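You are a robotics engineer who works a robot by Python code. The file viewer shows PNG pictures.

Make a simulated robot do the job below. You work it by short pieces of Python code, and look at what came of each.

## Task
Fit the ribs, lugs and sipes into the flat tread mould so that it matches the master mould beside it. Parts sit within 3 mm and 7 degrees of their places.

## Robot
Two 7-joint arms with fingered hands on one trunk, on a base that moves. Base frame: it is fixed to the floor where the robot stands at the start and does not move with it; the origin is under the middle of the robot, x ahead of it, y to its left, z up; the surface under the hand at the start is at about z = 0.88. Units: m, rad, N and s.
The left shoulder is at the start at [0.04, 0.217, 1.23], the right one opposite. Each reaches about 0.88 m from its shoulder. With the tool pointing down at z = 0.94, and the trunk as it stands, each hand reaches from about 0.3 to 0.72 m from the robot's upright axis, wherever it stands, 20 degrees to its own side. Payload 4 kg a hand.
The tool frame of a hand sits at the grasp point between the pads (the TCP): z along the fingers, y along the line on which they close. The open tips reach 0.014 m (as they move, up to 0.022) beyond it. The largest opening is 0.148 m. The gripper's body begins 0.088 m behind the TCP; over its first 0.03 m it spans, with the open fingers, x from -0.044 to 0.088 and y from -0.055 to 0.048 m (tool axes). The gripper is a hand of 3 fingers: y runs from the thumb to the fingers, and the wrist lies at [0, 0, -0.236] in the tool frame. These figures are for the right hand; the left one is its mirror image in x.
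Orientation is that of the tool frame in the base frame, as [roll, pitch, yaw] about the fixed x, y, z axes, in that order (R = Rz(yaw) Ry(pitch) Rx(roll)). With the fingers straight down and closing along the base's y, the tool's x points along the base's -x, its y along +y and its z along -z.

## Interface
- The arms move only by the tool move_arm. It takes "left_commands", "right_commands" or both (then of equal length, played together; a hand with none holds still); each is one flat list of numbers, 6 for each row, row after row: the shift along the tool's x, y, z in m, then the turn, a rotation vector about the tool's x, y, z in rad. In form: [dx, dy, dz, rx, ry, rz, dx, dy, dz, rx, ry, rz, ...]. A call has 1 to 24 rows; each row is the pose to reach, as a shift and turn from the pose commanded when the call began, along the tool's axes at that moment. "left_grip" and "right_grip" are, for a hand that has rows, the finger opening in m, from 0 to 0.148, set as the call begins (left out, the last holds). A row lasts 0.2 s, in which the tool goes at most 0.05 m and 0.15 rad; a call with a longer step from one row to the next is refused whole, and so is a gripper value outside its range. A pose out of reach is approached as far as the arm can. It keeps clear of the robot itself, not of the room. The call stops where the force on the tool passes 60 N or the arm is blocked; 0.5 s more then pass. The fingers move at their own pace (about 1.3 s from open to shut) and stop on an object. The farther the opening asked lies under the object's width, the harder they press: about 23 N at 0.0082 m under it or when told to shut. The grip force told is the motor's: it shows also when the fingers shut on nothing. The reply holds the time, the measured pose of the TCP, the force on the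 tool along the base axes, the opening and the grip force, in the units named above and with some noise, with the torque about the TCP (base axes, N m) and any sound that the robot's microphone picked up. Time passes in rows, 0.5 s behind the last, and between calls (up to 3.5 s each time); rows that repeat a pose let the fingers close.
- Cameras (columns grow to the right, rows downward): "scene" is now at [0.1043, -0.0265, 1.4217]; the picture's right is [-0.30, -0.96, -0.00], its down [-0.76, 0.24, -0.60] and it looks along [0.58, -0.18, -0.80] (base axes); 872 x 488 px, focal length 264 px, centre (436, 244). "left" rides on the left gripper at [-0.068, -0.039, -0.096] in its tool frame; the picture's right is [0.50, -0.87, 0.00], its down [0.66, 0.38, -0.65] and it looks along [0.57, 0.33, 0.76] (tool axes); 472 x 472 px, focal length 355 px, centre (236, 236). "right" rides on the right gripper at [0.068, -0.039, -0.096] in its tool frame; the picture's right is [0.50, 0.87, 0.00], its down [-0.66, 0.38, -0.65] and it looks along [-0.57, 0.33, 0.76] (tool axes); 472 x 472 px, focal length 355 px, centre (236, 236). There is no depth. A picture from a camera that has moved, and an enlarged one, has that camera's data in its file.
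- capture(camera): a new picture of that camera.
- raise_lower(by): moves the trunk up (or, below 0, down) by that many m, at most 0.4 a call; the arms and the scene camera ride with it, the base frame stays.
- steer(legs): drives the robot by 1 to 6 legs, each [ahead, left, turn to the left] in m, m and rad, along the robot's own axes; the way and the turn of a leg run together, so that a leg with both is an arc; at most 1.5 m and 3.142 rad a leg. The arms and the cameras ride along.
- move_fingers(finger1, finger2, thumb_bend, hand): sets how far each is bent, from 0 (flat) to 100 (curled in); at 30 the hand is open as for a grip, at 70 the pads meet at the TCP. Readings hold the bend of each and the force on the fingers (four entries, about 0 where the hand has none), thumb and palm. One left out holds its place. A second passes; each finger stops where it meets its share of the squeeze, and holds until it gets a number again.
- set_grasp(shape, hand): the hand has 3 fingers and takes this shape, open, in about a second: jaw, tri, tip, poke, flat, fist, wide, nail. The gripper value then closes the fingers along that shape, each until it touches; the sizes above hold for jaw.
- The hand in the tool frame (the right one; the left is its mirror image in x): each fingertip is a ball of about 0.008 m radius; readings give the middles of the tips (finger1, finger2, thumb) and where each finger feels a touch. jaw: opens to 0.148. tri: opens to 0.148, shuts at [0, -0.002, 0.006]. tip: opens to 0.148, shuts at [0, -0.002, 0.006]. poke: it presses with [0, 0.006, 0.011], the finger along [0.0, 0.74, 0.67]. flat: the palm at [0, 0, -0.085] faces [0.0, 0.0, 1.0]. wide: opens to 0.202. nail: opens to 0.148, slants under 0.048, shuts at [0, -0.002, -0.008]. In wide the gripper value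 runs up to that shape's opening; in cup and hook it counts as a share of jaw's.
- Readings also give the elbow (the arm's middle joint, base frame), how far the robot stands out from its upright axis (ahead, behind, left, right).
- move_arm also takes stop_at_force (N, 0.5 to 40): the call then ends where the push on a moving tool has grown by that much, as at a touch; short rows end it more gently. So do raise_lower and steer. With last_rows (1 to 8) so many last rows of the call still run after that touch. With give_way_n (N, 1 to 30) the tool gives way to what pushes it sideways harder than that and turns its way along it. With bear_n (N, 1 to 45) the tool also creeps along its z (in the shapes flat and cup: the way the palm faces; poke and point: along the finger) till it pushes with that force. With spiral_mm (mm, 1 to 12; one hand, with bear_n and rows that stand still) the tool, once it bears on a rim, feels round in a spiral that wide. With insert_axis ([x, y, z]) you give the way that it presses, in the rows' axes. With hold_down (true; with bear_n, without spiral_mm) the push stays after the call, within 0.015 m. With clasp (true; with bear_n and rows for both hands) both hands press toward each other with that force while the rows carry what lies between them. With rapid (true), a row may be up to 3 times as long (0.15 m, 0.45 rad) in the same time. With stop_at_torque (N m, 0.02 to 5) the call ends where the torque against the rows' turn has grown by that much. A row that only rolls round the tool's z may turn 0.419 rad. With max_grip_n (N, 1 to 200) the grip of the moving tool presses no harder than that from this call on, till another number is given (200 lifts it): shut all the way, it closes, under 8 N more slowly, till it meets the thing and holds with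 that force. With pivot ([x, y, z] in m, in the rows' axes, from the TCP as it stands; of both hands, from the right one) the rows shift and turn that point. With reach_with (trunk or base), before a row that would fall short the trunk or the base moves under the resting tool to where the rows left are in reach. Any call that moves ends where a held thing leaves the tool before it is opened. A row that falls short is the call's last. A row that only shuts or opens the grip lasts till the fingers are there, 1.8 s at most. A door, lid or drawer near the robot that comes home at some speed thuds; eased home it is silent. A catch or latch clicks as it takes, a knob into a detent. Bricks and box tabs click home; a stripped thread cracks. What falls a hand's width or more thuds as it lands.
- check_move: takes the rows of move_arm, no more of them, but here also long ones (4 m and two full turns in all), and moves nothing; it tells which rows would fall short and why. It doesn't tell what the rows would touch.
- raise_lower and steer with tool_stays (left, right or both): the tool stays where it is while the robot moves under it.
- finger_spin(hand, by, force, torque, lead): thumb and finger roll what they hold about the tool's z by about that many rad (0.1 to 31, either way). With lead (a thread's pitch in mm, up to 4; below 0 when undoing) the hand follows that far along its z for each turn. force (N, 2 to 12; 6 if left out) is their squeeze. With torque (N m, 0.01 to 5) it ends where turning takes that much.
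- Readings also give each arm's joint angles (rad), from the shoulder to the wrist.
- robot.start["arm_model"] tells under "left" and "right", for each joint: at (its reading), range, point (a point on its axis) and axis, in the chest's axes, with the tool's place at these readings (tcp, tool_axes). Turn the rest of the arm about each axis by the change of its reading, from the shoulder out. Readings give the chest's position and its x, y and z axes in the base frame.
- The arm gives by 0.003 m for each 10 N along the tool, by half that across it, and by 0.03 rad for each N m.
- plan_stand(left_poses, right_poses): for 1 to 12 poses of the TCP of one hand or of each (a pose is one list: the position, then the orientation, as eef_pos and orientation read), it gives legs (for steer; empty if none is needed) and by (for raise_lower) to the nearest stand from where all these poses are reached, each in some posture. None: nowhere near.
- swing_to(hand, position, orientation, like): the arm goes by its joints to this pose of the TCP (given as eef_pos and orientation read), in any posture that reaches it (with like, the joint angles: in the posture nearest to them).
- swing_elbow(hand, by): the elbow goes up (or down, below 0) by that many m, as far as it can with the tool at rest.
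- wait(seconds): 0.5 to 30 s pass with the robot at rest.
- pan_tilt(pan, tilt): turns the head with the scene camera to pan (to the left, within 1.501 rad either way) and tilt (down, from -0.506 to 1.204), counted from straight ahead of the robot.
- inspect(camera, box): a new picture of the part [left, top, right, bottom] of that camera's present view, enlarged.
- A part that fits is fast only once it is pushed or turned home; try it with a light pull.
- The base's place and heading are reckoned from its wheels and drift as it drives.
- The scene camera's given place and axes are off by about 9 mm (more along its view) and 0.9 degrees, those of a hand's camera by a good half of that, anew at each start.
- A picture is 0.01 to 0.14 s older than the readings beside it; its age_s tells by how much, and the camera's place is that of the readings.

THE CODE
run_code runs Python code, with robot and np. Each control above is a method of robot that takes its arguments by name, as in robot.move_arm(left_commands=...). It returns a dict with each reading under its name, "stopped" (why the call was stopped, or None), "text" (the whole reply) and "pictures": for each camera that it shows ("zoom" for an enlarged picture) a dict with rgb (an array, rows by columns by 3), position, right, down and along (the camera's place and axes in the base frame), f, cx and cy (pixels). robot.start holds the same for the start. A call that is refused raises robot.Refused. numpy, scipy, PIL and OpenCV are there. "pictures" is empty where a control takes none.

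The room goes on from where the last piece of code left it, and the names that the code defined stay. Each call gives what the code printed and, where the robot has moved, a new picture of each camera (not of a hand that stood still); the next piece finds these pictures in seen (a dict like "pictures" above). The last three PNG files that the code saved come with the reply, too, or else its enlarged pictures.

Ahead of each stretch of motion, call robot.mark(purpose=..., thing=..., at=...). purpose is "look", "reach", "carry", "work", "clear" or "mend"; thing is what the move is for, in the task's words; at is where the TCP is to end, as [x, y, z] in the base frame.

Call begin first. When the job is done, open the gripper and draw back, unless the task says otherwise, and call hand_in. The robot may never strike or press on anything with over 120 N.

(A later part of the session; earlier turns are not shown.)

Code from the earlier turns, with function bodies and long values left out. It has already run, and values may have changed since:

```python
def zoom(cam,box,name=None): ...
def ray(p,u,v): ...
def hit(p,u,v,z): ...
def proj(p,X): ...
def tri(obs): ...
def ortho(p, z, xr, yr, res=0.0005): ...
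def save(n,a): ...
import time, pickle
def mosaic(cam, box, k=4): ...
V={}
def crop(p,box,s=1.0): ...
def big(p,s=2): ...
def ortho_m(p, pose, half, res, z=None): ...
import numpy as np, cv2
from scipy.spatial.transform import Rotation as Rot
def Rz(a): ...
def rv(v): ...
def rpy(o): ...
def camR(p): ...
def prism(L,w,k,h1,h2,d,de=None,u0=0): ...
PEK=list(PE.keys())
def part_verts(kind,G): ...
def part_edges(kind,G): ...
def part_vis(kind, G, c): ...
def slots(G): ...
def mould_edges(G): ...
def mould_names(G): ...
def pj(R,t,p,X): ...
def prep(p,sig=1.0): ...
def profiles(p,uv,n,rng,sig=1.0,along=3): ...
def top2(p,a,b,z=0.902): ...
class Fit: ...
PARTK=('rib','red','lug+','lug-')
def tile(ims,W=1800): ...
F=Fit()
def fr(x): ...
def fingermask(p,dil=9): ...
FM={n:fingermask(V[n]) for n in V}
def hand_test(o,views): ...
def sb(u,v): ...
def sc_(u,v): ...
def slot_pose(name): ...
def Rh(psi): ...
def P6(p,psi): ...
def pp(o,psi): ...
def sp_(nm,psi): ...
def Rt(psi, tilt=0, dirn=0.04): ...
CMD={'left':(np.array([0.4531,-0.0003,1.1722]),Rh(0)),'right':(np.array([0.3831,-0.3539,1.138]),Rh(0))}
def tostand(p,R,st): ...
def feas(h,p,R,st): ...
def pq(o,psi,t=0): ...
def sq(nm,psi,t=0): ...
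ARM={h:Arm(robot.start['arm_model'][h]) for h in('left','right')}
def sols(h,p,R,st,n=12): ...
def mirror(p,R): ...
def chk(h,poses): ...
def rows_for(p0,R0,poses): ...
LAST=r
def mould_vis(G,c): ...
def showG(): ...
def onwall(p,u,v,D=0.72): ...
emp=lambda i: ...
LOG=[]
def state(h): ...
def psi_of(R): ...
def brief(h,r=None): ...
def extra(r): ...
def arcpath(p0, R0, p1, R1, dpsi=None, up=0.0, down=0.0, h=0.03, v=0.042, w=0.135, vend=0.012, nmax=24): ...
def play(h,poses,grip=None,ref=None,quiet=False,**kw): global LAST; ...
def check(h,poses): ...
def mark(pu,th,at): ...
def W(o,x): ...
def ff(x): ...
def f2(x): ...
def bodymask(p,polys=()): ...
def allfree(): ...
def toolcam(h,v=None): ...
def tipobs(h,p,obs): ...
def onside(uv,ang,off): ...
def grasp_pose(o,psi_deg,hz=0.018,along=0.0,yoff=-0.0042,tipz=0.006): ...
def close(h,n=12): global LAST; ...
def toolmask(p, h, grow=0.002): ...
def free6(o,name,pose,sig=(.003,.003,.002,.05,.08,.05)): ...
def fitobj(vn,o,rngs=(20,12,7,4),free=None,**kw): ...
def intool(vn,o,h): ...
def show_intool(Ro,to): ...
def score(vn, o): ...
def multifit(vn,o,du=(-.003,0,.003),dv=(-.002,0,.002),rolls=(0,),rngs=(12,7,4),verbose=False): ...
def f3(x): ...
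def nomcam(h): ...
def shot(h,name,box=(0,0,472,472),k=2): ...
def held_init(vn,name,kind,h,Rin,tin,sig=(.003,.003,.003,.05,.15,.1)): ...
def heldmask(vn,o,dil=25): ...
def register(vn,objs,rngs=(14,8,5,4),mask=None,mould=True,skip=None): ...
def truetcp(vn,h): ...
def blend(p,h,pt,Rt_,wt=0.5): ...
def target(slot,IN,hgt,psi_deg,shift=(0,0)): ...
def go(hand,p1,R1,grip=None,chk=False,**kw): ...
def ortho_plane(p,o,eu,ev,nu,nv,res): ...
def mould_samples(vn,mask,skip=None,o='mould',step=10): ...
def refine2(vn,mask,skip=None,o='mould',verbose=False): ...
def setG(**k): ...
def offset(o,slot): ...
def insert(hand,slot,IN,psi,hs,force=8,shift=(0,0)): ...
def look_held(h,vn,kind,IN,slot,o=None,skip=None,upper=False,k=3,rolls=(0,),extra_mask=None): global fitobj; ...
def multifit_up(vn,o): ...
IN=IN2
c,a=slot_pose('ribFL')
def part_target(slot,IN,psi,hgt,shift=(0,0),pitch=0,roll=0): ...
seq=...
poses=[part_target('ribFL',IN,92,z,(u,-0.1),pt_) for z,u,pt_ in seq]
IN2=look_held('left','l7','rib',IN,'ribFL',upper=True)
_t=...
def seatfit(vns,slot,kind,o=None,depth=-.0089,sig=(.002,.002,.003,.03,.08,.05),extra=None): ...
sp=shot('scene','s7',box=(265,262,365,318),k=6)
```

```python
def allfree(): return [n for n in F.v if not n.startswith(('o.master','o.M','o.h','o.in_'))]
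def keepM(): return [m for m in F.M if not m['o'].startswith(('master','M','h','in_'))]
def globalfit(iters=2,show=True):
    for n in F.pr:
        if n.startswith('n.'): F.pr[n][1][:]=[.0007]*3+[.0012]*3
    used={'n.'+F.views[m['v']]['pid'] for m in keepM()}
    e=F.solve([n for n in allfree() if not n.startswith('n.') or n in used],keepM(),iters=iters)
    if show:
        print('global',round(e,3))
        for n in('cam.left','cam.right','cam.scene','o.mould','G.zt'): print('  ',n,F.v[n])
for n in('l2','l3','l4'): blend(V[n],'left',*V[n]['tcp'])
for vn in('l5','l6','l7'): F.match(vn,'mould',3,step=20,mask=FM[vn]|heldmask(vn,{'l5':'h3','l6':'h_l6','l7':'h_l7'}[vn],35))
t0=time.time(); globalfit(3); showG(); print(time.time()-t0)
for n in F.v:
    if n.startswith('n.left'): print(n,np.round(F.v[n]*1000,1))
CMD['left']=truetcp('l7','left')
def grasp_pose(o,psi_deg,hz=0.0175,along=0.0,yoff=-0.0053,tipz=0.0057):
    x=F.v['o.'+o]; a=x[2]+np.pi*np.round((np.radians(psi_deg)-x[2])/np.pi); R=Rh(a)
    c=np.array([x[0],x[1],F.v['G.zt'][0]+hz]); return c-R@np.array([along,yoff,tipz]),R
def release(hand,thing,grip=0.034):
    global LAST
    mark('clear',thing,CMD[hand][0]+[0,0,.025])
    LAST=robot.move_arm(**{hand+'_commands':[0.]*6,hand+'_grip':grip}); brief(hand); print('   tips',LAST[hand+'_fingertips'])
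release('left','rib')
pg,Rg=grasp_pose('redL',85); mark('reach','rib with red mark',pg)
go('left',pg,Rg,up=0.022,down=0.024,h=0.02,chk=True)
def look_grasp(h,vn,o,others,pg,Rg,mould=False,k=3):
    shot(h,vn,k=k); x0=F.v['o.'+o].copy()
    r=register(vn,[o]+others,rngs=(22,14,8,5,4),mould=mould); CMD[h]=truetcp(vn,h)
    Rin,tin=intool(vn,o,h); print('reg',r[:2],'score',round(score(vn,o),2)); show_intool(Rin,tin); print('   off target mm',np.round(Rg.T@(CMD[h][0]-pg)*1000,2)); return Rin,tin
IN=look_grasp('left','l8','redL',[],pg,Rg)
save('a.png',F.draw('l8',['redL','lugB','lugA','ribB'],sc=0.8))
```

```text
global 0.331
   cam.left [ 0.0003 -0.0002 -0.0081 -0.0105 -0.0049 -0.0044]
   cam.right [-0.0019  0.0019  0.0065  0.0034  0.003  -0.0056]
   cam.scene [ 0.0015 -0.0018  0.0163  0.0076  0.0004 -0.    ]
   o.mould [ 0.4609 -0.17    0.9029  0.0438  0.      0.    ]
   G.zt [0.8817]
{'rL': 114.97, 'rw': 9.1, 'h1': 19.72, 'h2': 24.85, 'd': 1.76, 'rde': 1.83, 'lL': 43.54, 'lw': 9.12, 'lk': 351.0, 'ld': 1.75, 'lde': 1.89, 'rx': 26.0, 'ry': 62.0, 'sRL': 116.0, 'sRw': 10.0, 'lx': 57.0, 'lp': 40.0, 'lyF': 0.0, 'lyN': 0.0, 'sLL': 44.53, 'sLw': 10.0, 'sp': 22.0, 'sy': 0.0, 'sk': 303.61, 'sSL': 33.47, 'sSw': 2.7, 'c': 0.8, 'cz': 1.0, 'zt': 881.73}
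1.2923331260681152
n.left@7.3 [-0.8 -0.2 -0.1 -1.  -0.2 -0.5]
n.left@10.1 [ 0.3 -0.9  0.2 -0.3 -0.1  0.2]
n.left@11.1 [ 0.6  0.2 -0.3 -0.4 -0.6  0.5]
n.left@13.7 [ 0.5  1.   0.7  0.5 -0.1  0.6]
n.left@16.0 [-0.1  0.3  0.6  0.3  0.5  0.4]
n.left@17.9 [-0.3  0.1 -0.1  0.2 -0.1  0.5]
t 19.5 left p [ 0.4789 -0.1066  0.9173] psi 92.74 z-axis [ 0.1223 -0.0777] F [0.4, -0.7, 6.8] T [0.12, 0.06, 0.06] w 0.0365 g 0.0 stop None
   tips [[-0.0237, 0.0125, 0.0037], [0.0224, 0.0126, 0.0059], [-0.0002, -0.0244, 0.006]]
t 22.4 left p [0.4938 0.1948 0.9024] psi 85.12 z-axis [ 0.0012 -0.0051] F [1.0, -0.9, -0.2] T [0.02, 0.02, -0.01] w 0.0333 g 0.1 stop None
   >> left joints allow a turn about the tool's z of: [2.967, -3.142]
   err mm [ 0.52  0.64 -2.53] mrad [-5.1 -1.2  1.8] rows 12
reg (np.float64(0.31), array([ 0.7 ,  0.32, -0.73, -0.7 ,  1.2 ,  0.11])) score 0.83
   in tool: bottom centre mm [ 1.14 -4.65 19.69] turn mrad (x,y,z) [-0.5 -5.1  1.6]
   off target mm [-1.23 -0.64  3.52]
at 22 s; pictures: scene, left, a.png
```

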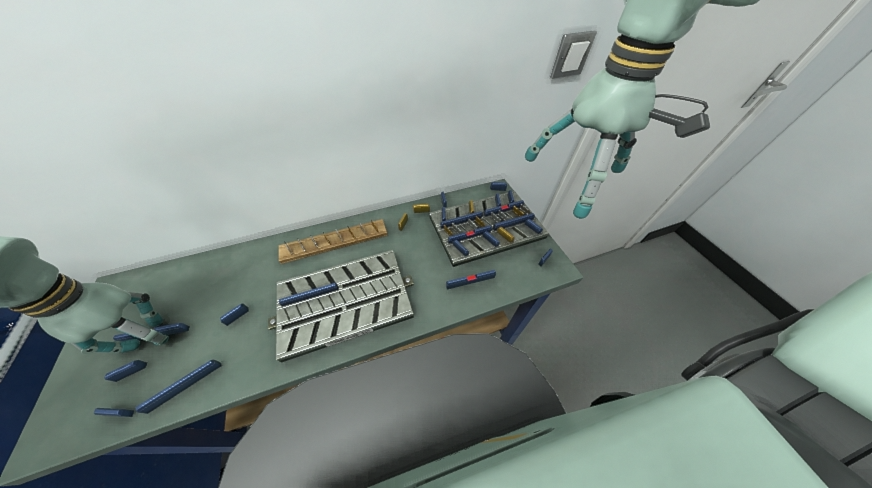

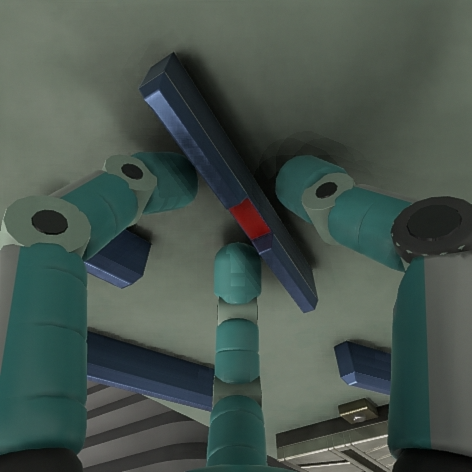

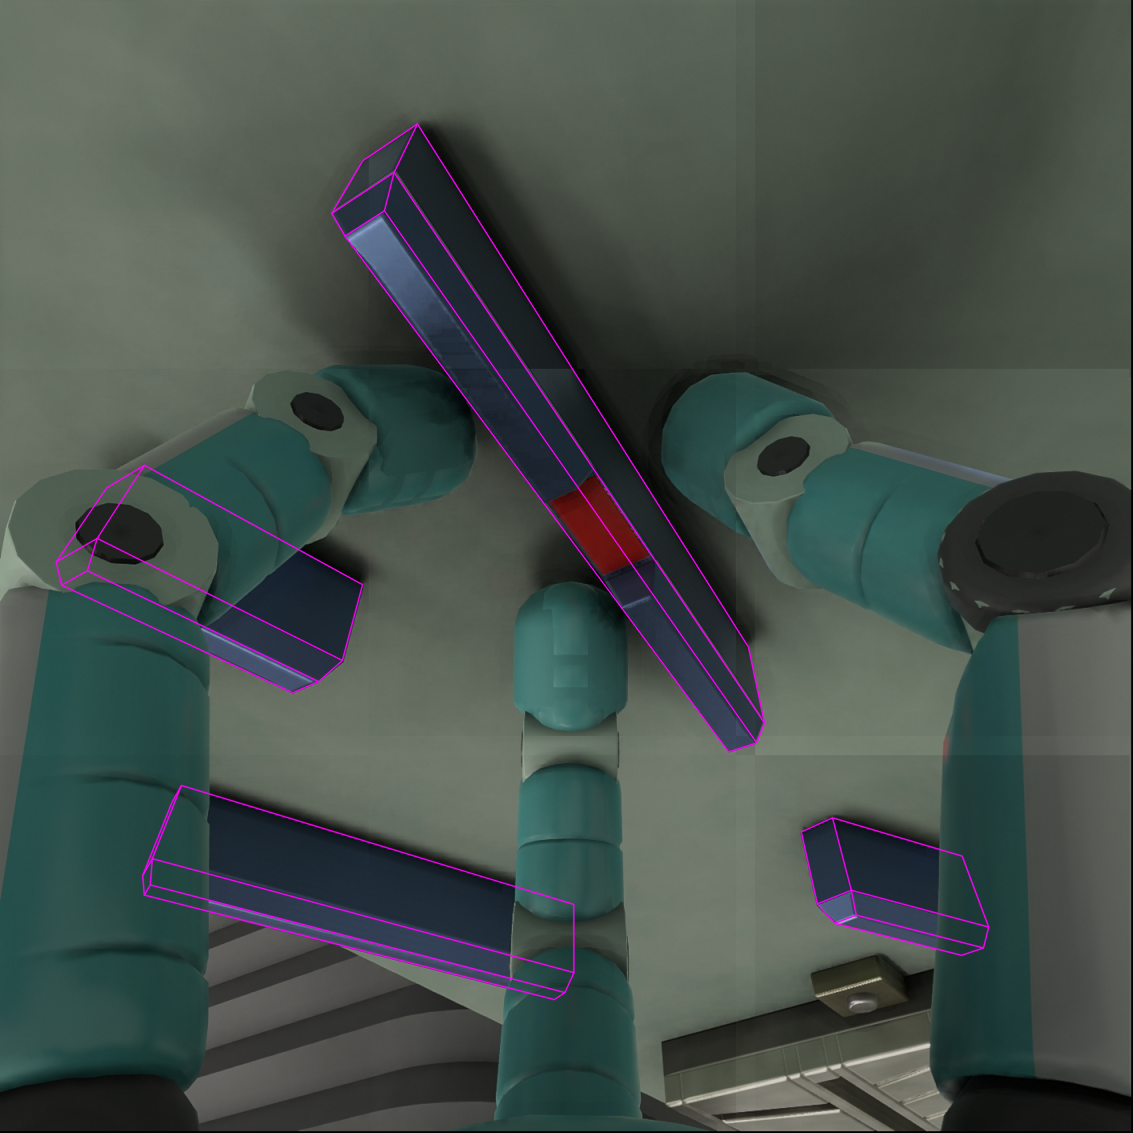

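```python
def grip_at(hand,pg,Rg,n=16,thr=0.0008):
    global LAST
    if np.linalg.norm(CMD[hand][0]-pg)>thr:
        play(hand,[(pg,Rg)],ref=CMD[hand],quiet=True); CMD[hand]=(pg,Rg)
    LAST=robot.move_arm(**{hand+'_commands':[0.]*12,hand+'_grip':0.0},max_grip_n=n); brief(hand); print('   tips',LAST[hand+'_fingertips'],LAST[hand+'_finger forces'])
def rel(o,hand):
    Ro,to=F.pose(o); p,R=CMD[hand]; return R.T@Ro,R.T@(to-p)
def look_inhand(h,vn,kind,IN,box=(100,0,380,340),rolls=(-.06,.06),k=3):
    o='h_'+vn; shot(h,vn,box=box,k=k); held_init(vn,o,kind,h,*IN); r=multifit(vn,o,du=(-.002,0,.002),dv=(-.001,.001),rolls=rolls); IN2=intool(vn,o,h); print('part',r); show_intool(*IN2); return IN2
for o in('lugB','lugA','ribB'): F.match('l8',o,4,mask=FM['l8'])
grip_at('left',pg,Rg); IN=look_inhand('left','l9','red',rel('redL','left'))
save('a.png',F.draw('l9',['h_l9'],pts=True))
```

```text
t 24.7 left p [0.4932 0.1957 0.9025] psi 85.00 z-axis [0.0019 0.0038] F [0.1, -0.5, 0.6] T [-0.02, -0.02, -0.03] w 0.0093 g 16.2 stop None
   tips [[-0.0057, 0.0049, 0.0052], [0.0064, 0.0054, 0.0035], [-0.0003, -0.0156, 0.0059]] [14.2, 14.3, 0.1, 0.1, 15.5, 0.1]
part (0.851, (80, np.float64(0.19)))
   in tool: bottom centre mm [ 0.18 -5.18 21.48] turn mrad (x,y,z) [-36.9   0.8   4.2]
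at 25 s; pictures: scene, left, a.png
```

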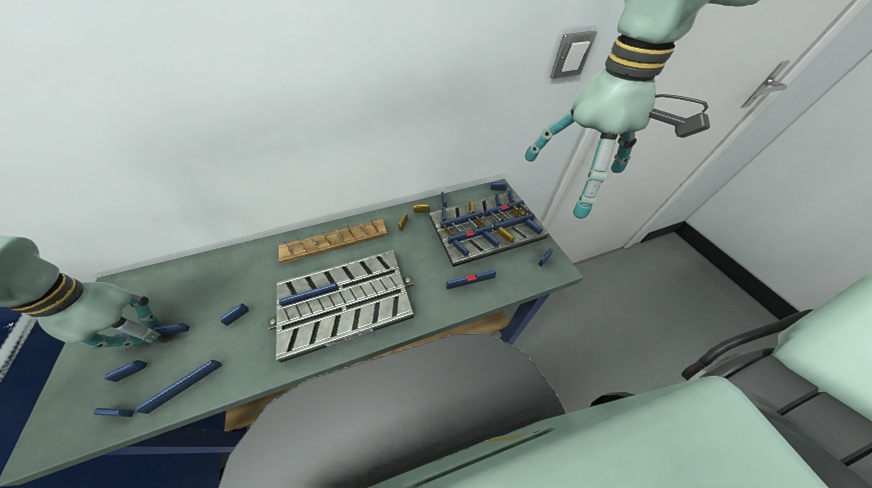

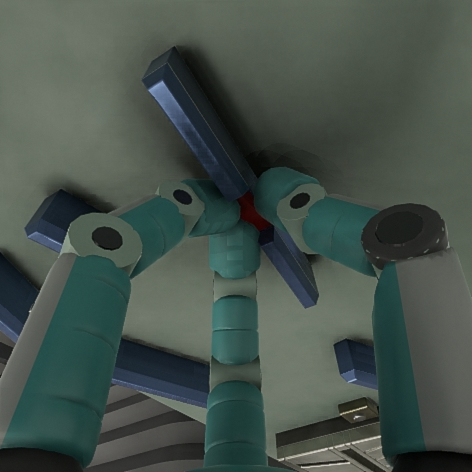

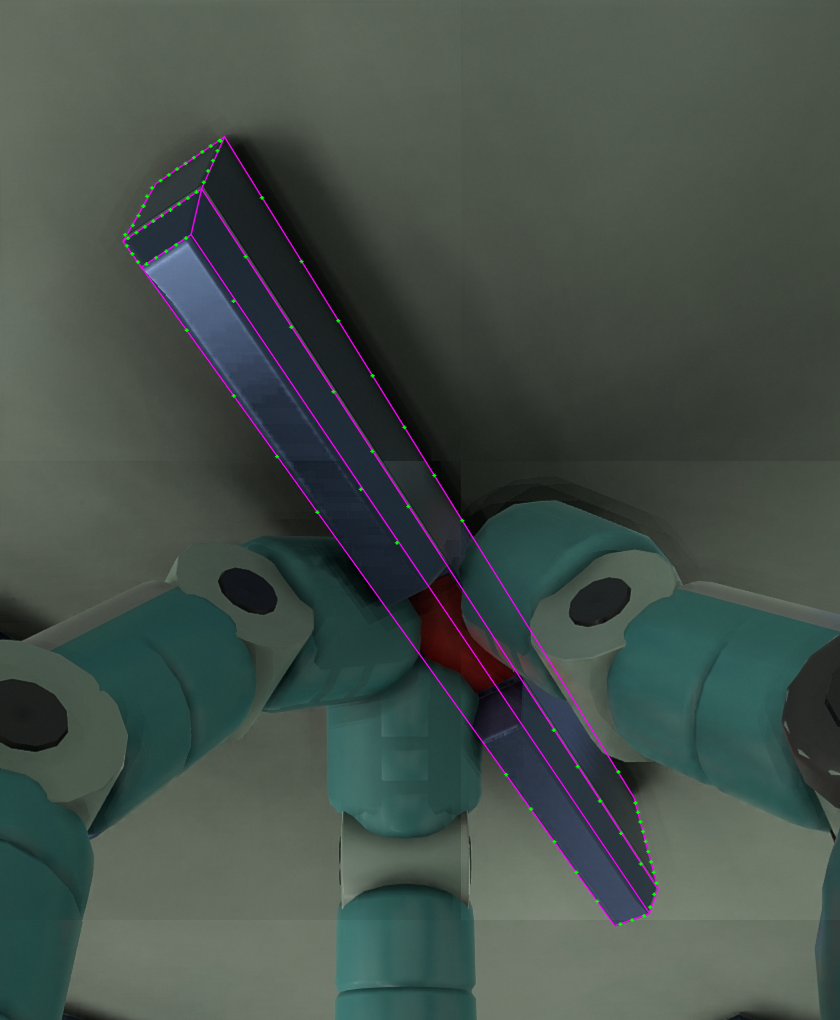

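```python
shot('left','l9',k=3); mk=FM['l9']|heldmask('l9','h_l9',35)
print(register('l9',['lugB','lugA','ribB'],mask=mk,mould=False)); print(register('l8',['redL','lugB','lugA','ribB'],rngs=(5,4),mould=False))
for n in('l8','l9'): tt,RR=truetcp(n,'left'); print(n,tt,np.degrees(psi_of(RR)),RR[:2,2])
print('cmd',pg,np.degrees(psi_of(Rg)))
save('a.png',F.draw('l9',['lugB','lugA','ribB'],sc=0.5))
```

```text
(np.float64(0.67), array([ 0.52, -0.94,  0.97, -0.34,  0.39,  1.06]), array([0.26, 0.13, 0.28, 2.04, 1.65, 1.99]))
(np.float64(0.45), array([ 0.68,  0.34, -0.8 , -1.16,  1.2 ,  0.69]), array([0.08, 0.08, 0.17, 1.29, 1.12, 0.92]))
l8 [0.494  0.1954 0.9013] 85.14071914772813 [ 0.     -0.0056]
l9 [0.4937 0.1943 0.9036] 85.14439586002885 [0.0025 0.0038]
cmd [0.4933 0.1942 0.9049] 85.0141065674086
at 25 s; pictures: a.png
```

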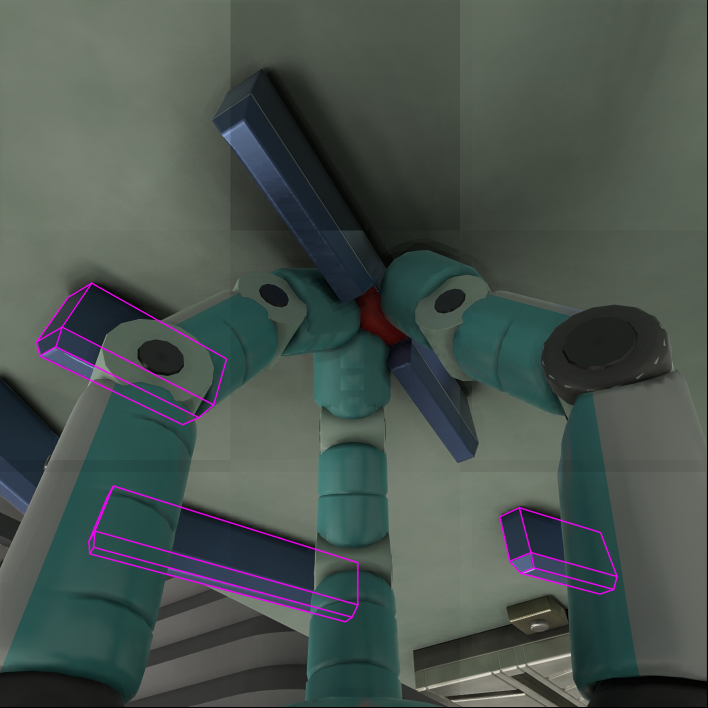

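```python
PLACED={'ribFL':'rib'}
def placedmask(vn,dil=21):
    p=V[vn];R,t=F.cam(p);m=np.zeros(p['rgb'].shape[:2],np.uint8);G_=F.G()
    for sl,k in PLACED.items():
        c,a=slot_pose(sl)
        v=part_verts(k,G_).copy() if k in PARTK else prism(.034,.003,0,.024,.0255,0)
        v[:,2]=np.maximum(v[:,2]-.009,-.001);X=v@Rz(a).T+c
        if ((X-t)@R[:,2]).min()<0.02: continue
        cv2.fillConvexPoly(m,cv2.convexHull(np.clip(pj(R,t,p,X),-2e4,2e4).astype(np.int32)),1)
    return cv2.dilate(m,np.ones((dil,dil),np.uint8))>0
def look_held(h,vn,kind,IN,slot,k=3,rolls=(0,),zmin=False,refit=True):
    o='h_'+vn; shot(h,vn,k=k); held_init(vn,o,kind,h,*IN)
    mk=FM[vn]|heldmask(vn,o,35)|placedmask(vn)
    r1=register(vn,[],rngs=(16,12,8,6,4),mask=mk); mk=FM[vn]|heldmask(vn,o,35); held_init(vn,o,kind,h,*IN); mk=FM[vn]|heldmask(vn,o,30)|placedmask(vn); r2=refine2(vn,mk)
    held_init(vn,o,kind,h,*IN); r3=None
    if refit: r3=multifit(vn,o,du=(-.0015,0,.0015),dv=(-.001,.001),rolls=rolls)
    IN2=intool(vn,o,h); print('reg',r1[:2],r2,'part',r3); show_intool(*IN2); print('   part in slot frame mm, mrad',*offset(o,slot))
    tt=truetcp(vn,h); print('   true - cmd mm',np.round((tt[0]-CMD[h][0])*1000,2),'mrad',np.round(Rot.from_matrix(tt[1]@CMD[h][1].T).as_rotvec()*1000,1))
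    CMD[h]=tt; return IN2
CMD['left']=truetcp('l9','left')
pT,RT_=part_target('ribNL',IN,92,6); mark('carry','rib with red mark',part_target('ribNL',IN,92,-9)[0])
go('left',pT,RT_,up=0.03,down=0.015,h=0.015,chk=True)
IN=look_held('left','l10','red',IN,'ribNL')
save('a.png',F.draw('l10',['h_l10','mould'],sc=0.8))
```

```text
t 28.3 left p [ 0.4251 -0.1104  0.9328] psi 92.40 z-axis [ 0.0327 -0.0016] F [0.3, -0.1, -2.5] T [0.01, 0.0, -0.01] w 0.009 g 15.7 stop None
   >> left joints allow a turn about the tool's z of: [4.538, -2.443]
   err mm [-1.18 -1.08  2.67] mrad [-3.9  4.1 -6.2] rows 12
reg (np.float64(0.4), array([ 0.33,  1.06,  0.08,  0.39, -0.81,  0.02])) (np.float64(0.3405), array([-0., -0.,  0.,  0.,  0.,  0.]), 994) part (0.905, (81, np.float64(0.57)))
   in tool: bottom centre mm [ 0.05 -5.41 21.64] turn mrad (x,y,z) [-37.7  -6.4   1.7]
   part in slot frame mm, mrad [0.23 1.25 8.67] [ 5.2 -3.5 -2.6]
   true - cmd mm [-1.4   0.15  2.84] mrad [-3.8  4.2 -5.2]
at 28 s; pictures: scene, left, a.png
```

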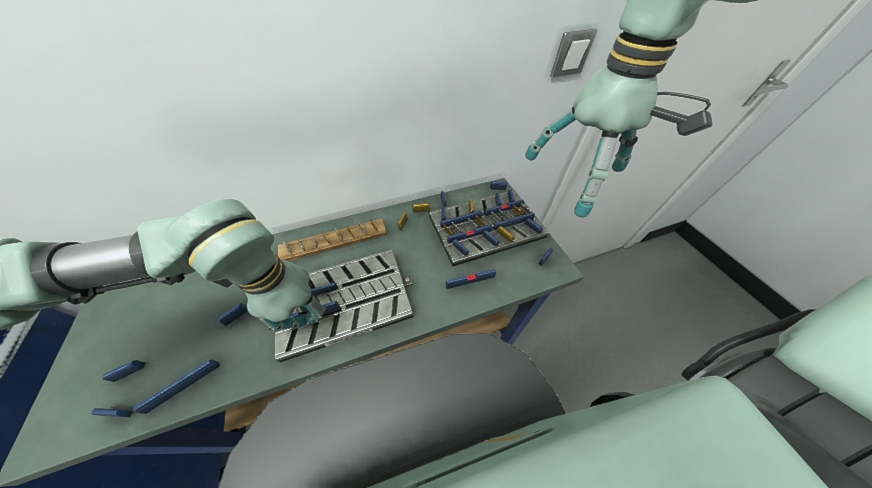

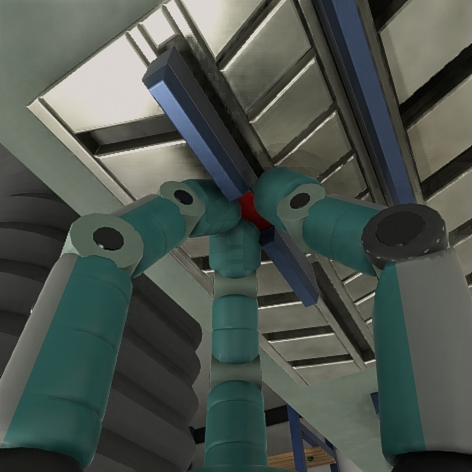

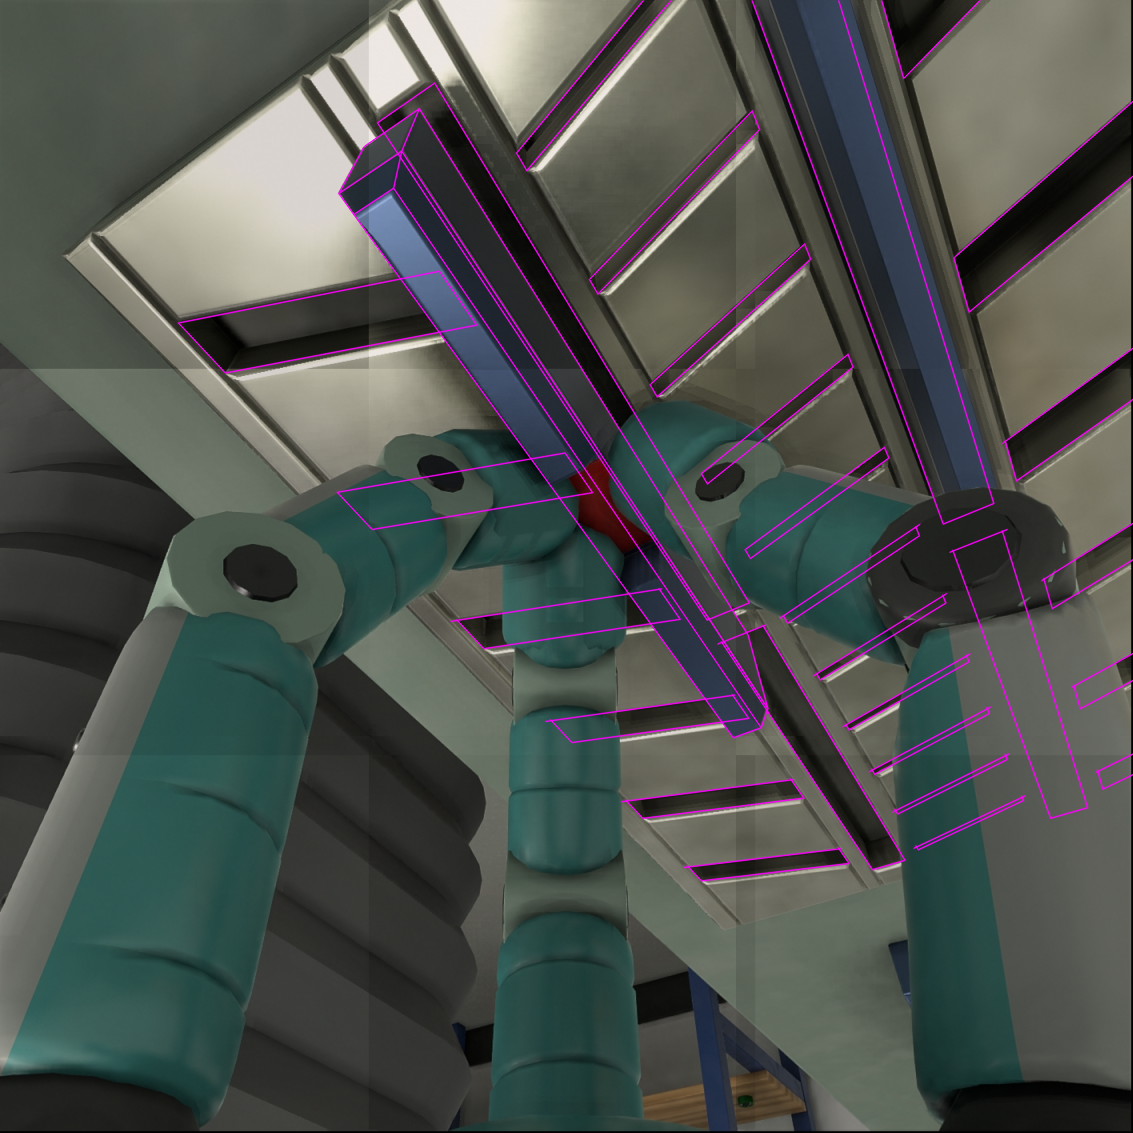

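```python
def lower(hand,slot,IN,psi,hs,**kw):
    poses=[part_target(slot,IN,psi,z) if np.isscalar(z) else part_target(slot,IN,psi,*z) for z in hs]
    play(hand,poses,ref=CMD[hand],**kw); CMD[hand]=poses[-1]
lower('left','ribNL',IN,92,[4.5,2.0])
IN=look_held('left','l11','red',IN,'ribNL')
```

```text
t 29.1 left p [ 0.4252 -0.1099  0.9246] psi 92.40 z-axis [ 0.0327 -0.0016] F [0.8, -0.7, -1.7] T [-0.04, 0.02, 0.03] w 0.009 g 15.8 stop None
   >> left joints allow a turn about the tool's z of: [4.538, -2.443]
   err mm [-0.83 -0.62 -1.67] mrad [ 3.2  5.3 -3.6] rows 2
reg (np.float64(0.33), array([ 0.46,  0.39,  0.69, -0.52, -0.05,  0.99])) (np.float64(0.3351), array([ 0.02, -0.05, -0.04, -0.02,  0.21, -0.19]), 958) part (0.865, (77, np.float64(0.5)))
   in tool: bottom centre mm [ 0.03 -5.42 21.55] turn mrad (x,y,z) [-38.5  -7.4   2.3]
   part in slot frame mm, mrad [-0.4   0.95  1.01] [ 5.5 -4.7 -2.9]
   true - cmd mm [-0.84 -0.53 -1.05] mrad [ 3.5  4.8 -2.3]
at 29 s; pictures: scene, left, 399_zoom.png, 400_zoom.png, 401_zoom.png
```

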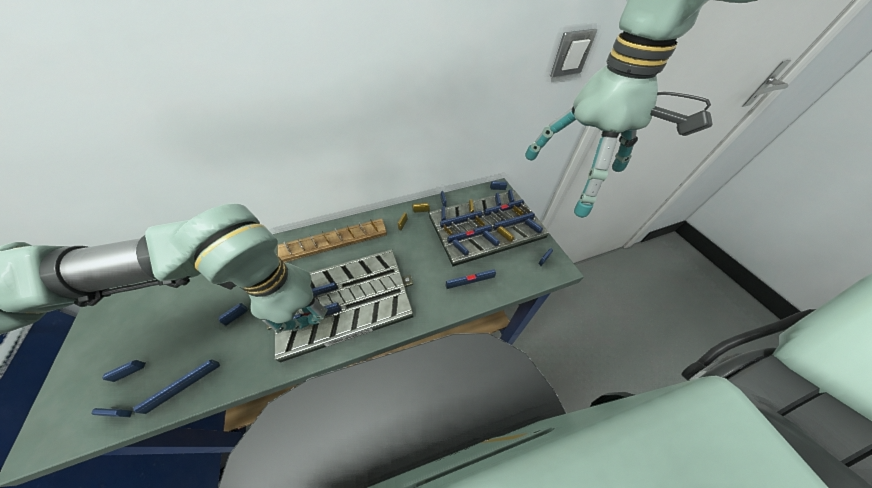

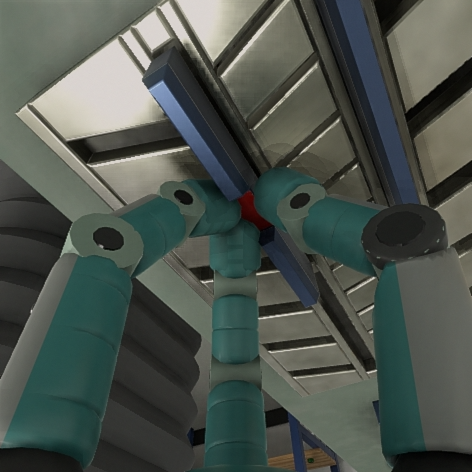

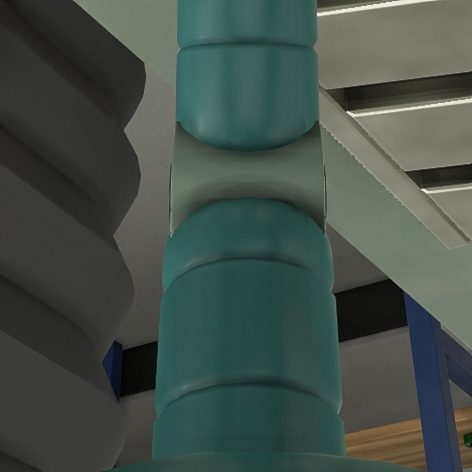

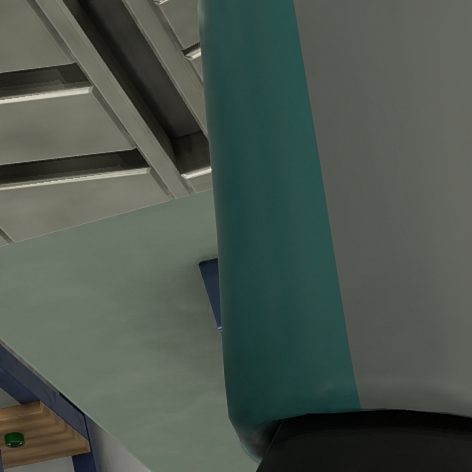

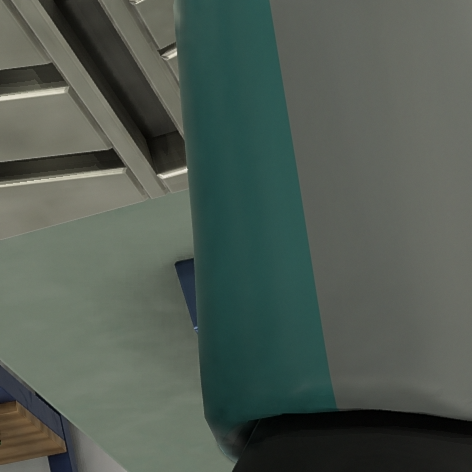

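```python
r=robot.check_move(left_commands=[0.]*6); print(r['text']); print(r.keys())
tt,RR=CMD['left']; print(tt+np.array(LAST['left_fingertips'])@RR.T); pt,Rt_=state('left'); print(pt+np.array(LAST['left_fingertips'])@Rt_.T)
import re
def fld(tx,k): return np.array(eval([l for l in tx.split('\n') if l.startswith(k+':')][0].split(':')[1]))
for h,ps,tx in LOG:
    q=fld(tx,'left_joint angles'); x,R,_,_=ARM['left'].fk(q); ch=fld(tx,'chest position'); A=fld(tx,'chest axes').T
    print(fld(tx,'t'),fld(tx,'left_eef_pos'),fld(tx,'left_orientation'),'fk(chest)',np.round(x*1000,1),np.round(np.degrees(Rot.from_matrix(R).as_euler('xyz')),2),ch,A[:,2][:2])
```

```text
every row is in reach
left fingertips at the last pose, as now bent (base frame): [[0.421, -0.105, 0.92], [0.421, -0.115, 0.921], [0.44, -0.109, 0.92]]
dict_keys(['stopped', 'text', 'every row is in reach', 'left fingertips at the last pose, as now bent (base frame)', 'pictures'])
[[ 0.421  -0.1049  0.9207]
 [ 0.4217 -0.1148  0.9214]
 [ 0.4409 -0.1088  0.9198]]
[[ 0.421  -0.105   0.9201]
 [ 0.4217 -0.1149  0.9208]
 [ 0.441  -0.109   0.9192]]
7.3 [0.5594 0.1564 0.9373] [ 3.139  0.    -1.315] fk(chest) [ 502.   412.5 -287.2] [-179.73   -0.29  -75.19] [ 0.054  -0.254   1.2295] [0.0037 0.0002]
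8.5 [0.5637 0.1444 0.9071] [ 3.139  0.    -1.315] fk(chest) [ 505.9  399.7 -317.5] [-179.74   -0.28  -75.29] [ 0.054  -0.2541  1.2295] [0.0037 0.0001]
11.1 [0.5625 0.1426 0.936 ] [ 3.139  0.    -1.315] fk(chest) [ 504.9  399.8 -289.4] [-179.82   -0.25  -75.23] [ 0.0542 -0.2541  1.2295] [0.0038 0.0002]
13.7 [ 0.4774 -0.1103  0.9327] [-3.028 -0.003 -1.534] fk(chest) [ 420.2  148.  -291.5] [-173.07   -0.2   -87.76] [ 0.0543 -0.2544  1.2285] [ 0.004  -0.0006]
16.0 [ 0.4774 -0.1084  0.9218] [-3.019  0.004 -1.535] fk(chest) [ 420.3  149.6 -303.3] [-172.7     0.19  -87.8 ] [ 0.0543 -0.2545  1.228 ] [ 0.0036 -0.001 ]
17.9 [ 0.4778 -0.1061  0.9175] [-3.023 -0.085 -1.536] fk(chest) [ 421.2  150.1 -307.1] [-172.69   -5.08  -87.89] [ 0.0541 -0.2544  1.2281] [ 0.0034 -0.0009]
22.4 [0.4938 0.1948 0.9024] [-3.14  -0.005 -1.656] fk(chest) [ 435.8  451.4 -324. ] [-179.53   -0.27  -94.81] [ 0.0544 -0.2525  1.2286] [0.0034 0.0004]
23.0 [0.4935 0.1947 0.9038] [-3.14   0.004 -1.658] fk(chest) [ 435.6  450.6 -321. ] [-179.41    0.18  -94.62] [ 0.0543 -0.2525  1.2286] [0.0034 0.0003]
28.3 [ 0.4251 -0.1104  0.9328] [-3.109 -0.003 -1.529] fk(chest) [ 367.4  147.2 -290. ] [-177.71   -0.38  -87.34] [ 0.0555 -0.2546  1.2261] [ 0.0039 -0.0006]
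29.1 [ 0.4252 -0.1099  0.9246] [-3.109 -0.003 -1.529] fk(chest) [ 367.9  146.3 -297.4] [-177.67   -0.33  -87.44] [ 0.0555 -0.2547  1.2261] [ 0.0039 -0.0007]
at 29 s; pictures: scene
```

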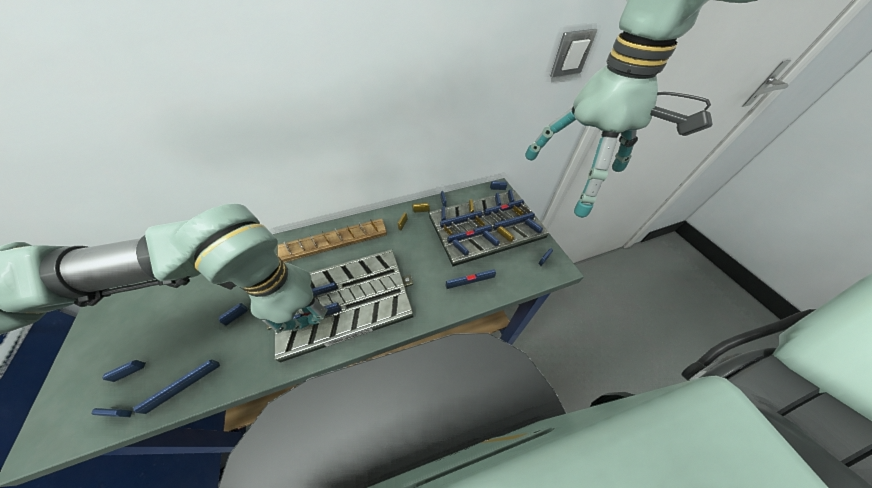

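```python
p0,R0=CMD['left']; c,a=slot_pose('ribNL'); p1=p0+Rz(a)@[0.0004,-0.00095,0]
print('rows',np.round(np.array(rows_for(p0,R0,[(p1,R0)]))*1000,2))
play('left',[(p1,R0)],ref=CMD['left']); CMD['left']=(p1,R0)
IN=look_held('left','l12','red',IN,'ribNL')
save('a.png',F.draw('l12',['h_l12','mould'],[350,50,800,500],1.2))
```

```text
rows [-0.4  -0.95  0.03 -0.   -0.   -0.  ]
t 29.6 left p [ 0.4255 -0.1099  0.926 ] psi 92.40 z-axis [ 0.0327 -0.0016] F [-0.9, -0.3, -1.4] T [0.04, 0.0, -0.01] w 0.009 g 16.4 stop None
   >> left joints allow a turn about the tool's z of: [4.538, -2.443]
   err mm [-0.61 -0.53  0.78] mrad [-0.3  0.5 -1.3] rows 1
reg (np.float64(0.35), array([ 0.16,  0.93, -0.67,  0.2 ,  0.29,  0.52])) (np.float64(0.3366), array([ 0.02, -0.05, -0.01,  0.24,  0.47, -0.16]), 971) part (0.862, (81, np.float64(0.52)))
   in tool: bottom centre mm [ 0.01 -5.42 21.49] turn mrad (x,y,z) [-39.4  -7.7   2.3]
   part in slot frame mm, mrad [ 0.01 -0.39  1.23] [ 6.5 -5.1 -2.9]
   true - cmd mm [0.4  0.   0.15] mrad [0.2 0.1 0. ]
at 30 s; pictures: scene, a.png
```

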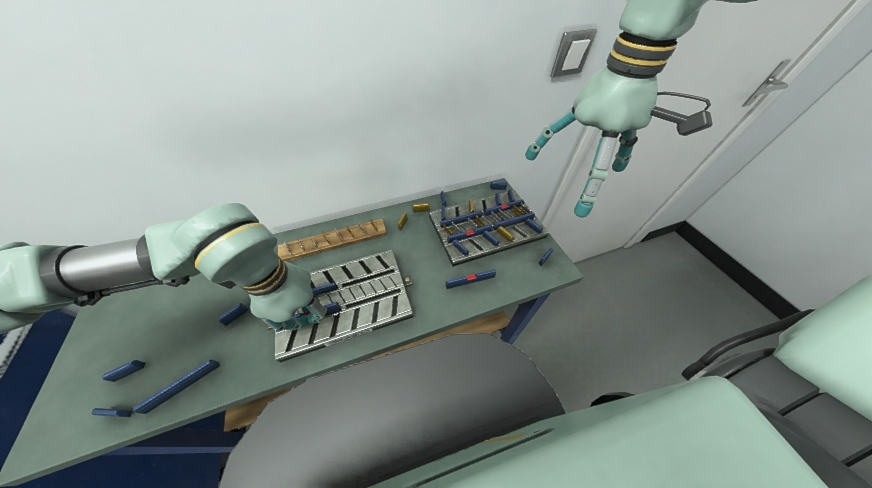

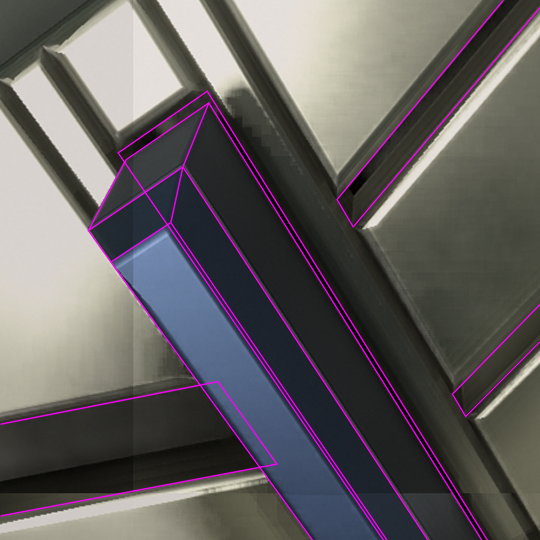

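```python
def descend(hand,slot,o,hs,force=7,fix=1.0,lat=(0,0)):
    p0,R0=CMD[hand]; c,a=slot_pose(slot); e,_=offset(o,slot); dl=Rz(a)@[(lat[0]-e[0]*fix)/1000,(lat[1]-e[1]*fix)/1000,0]
    poses=[(p0+dl+[0,0,(z-e[2])/1000],R0) for z in hs]
    play(hand,poses,ref=CMD[hand],stop_at_force=force); CMD[hand]=poses[-1]
descend('left','ribNL','h_l12',[0.3,-1.2,-3.2,-5.5,-7.5,-8.8,-9.5],fix=0.7)
def look_seat(h,vn,kind,IN,slot,k=3):
    o='h_'+vn; shot(h,vn,k=k); held_init(vn,o,kind,h,*IN)
    register(vn,[],rngs=(16,12,8,6,4),mask=FM[vn]|heldmask(vn,o,35)|placedmask(vn)); held_init(vn,o,kind,h,*IN); refine2(vn,FM[vn]|heldmask(vn,o,30)|placedmask(vn))
    held_init(vn,o,kind,h,*IN,sig=(.0006,.0006,.0008,.02,.05,.08)); print('   if unmoved in hand',*offset(o,slot)); zmin=slot_pose(slot)[0][2]+.0015
    r=fitobj(vn,o,(14,9,6,4,3),zmin=zmin); print('   fitted',r,*offset(o,slot)); tt=truetcp(vn,h)
    print('   true - cmd mm',np.round((tt[0]-CMD[h][0])*1000,2),'mrad',np.round(Rot.from_matrix(tt[1]@CMD[h][1].T).as_rotvec()*1000,1)); return tt
tt=look_seat('left','l13','red',IN,'ribNL')
save('a.png',F.draw('l13',['h_l13'],[300,50,1100,1000],0.9))
```

```text
t 31.3 left p [ 0.4272 -0.11    0.9154] psi 92.46 z-axis [ 0.0368 -0.0044] F [0.8, -0.9, 4.0] T [0.02, -0.1, -0.02] w 0.0092 g 16.1 stop None
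   >> left joints allow a turn about the tool's z of: [4.538, -2.443]
   err mm [ 0.95 -0.61  0.76] mrad [-3.3 -3.8 -0.3] rows 7
   if unmoved in hand [ 0.45 -0.29 -7.85] [ 1.6 -3.4 -3.6]
   fitted (53, np.float64(0.56)) [ 0.5  -0.16 -7.68] [-4.3 -3.7 -4.9]
   true - cmd mm [0.05 0.49 1.63] mrad [-1.5 -4.9 -0.7]
at 31 s; pictures: scene, left, a.png
```

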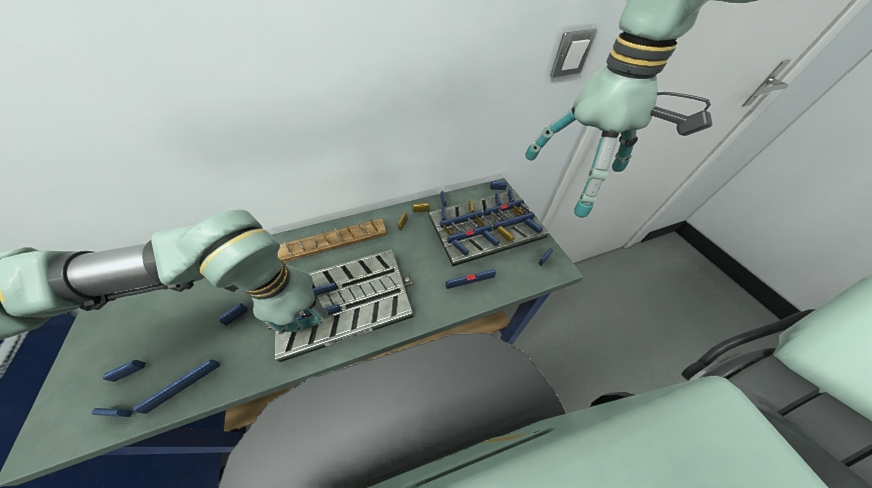

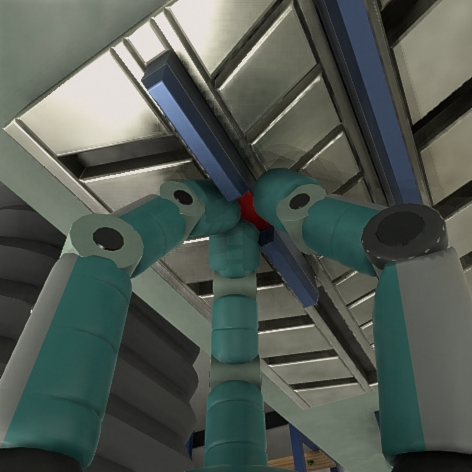

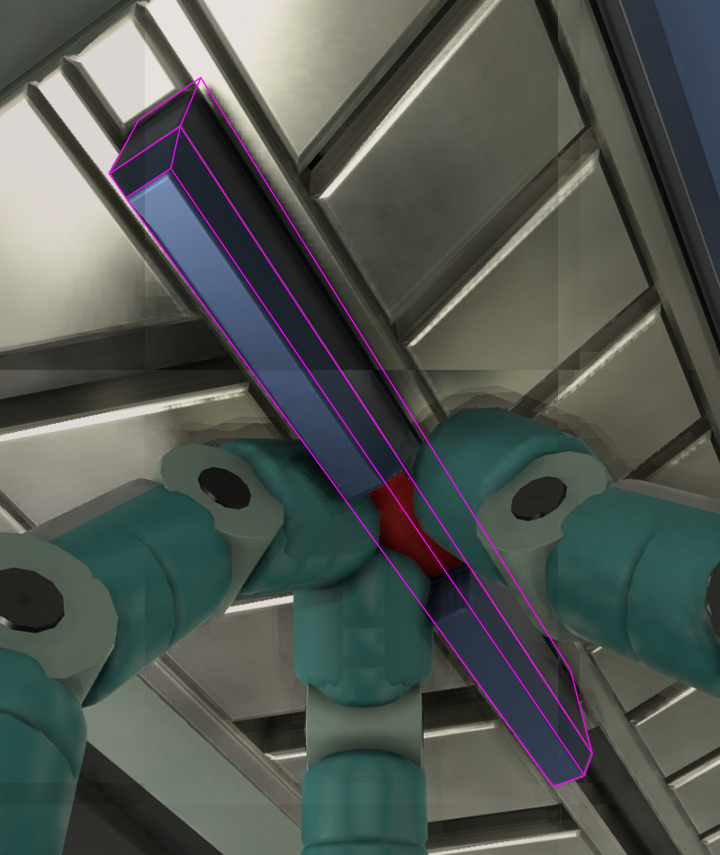

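```python
PLACED['ribNL']='red'
def release(hand,thing,grip=0.032,up=0.0015):
    p0,R0=CMD[hand]; mark('clear',thing,p0+[0,0,.025]); p1=p0+[0,0,up]
    play(hand,[(p1,R0)]*2,grip=grip,ref=CMD[hand],quiet=True); CMD[hand]=(p1,R0); brief(hand); extra(LAST); print('   tips',LAST[hand+'_fingertips'])
release('left','rib with red mark')
pg,Rg=grasp_pose('ribB',113,hz=0.018); mark('reach','rib',pg)
go('left',pg+[0,0,.0008],Rg,up=0.022,down=0.024,h=0.015,chk=True)
IN=look_grasp('left','l14','ribB',['lugC'],pg,Rg)
save('a.png',F.draw('l14',['ribB','lugC','lugB','mould'],sc=0.6))
```

```text
t 32.3 left p [ 0.4258 -0.1096  0.9175] psi 92.46 z-axis [ 0.0337 -0.0026] F [-0.7, 0.1, 2.9] T [0.01, 0.06, -0.03] w 0.0357 g 0.1 stop None
   >> left joints allow a turn about the tool's z of: [4.538, -2.443]
   tips [[-0.022, 0.0132, 0.0054], [0.0202, 0.0108, 0.0044], [0.0005, -0.0248, 0.0062]]
t 35.4 left p [0.3726 0.1149 0.9042] psi 113.37 z-axis [ 0.0049 -0.0022] F [-0.1, 0.8, -0.6] T [0.01, 0.04, 0.03] w 0.0326 g 0.1 stop None
   >> left joints allow a turn about the tool's z of: [3.84, -2.094]
   err mm [-0.68  0.9  -2.03] mrad [-2.2 -4.9  0.2] rows 10
reg (np.float64(0.48), array([ 0.61,  0.12, -0.48, -0.93,  1.13, -0.47])) score 0.79
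   in tool: bottom centre mm [ 1.13 -4.97 23.07] turn mrad (x,y,z) [-2.8 -4.  -1.1]
   off target mm [-1.23 -0.27  0.65]
at 35 s; pictures: scene, left, a.png
```

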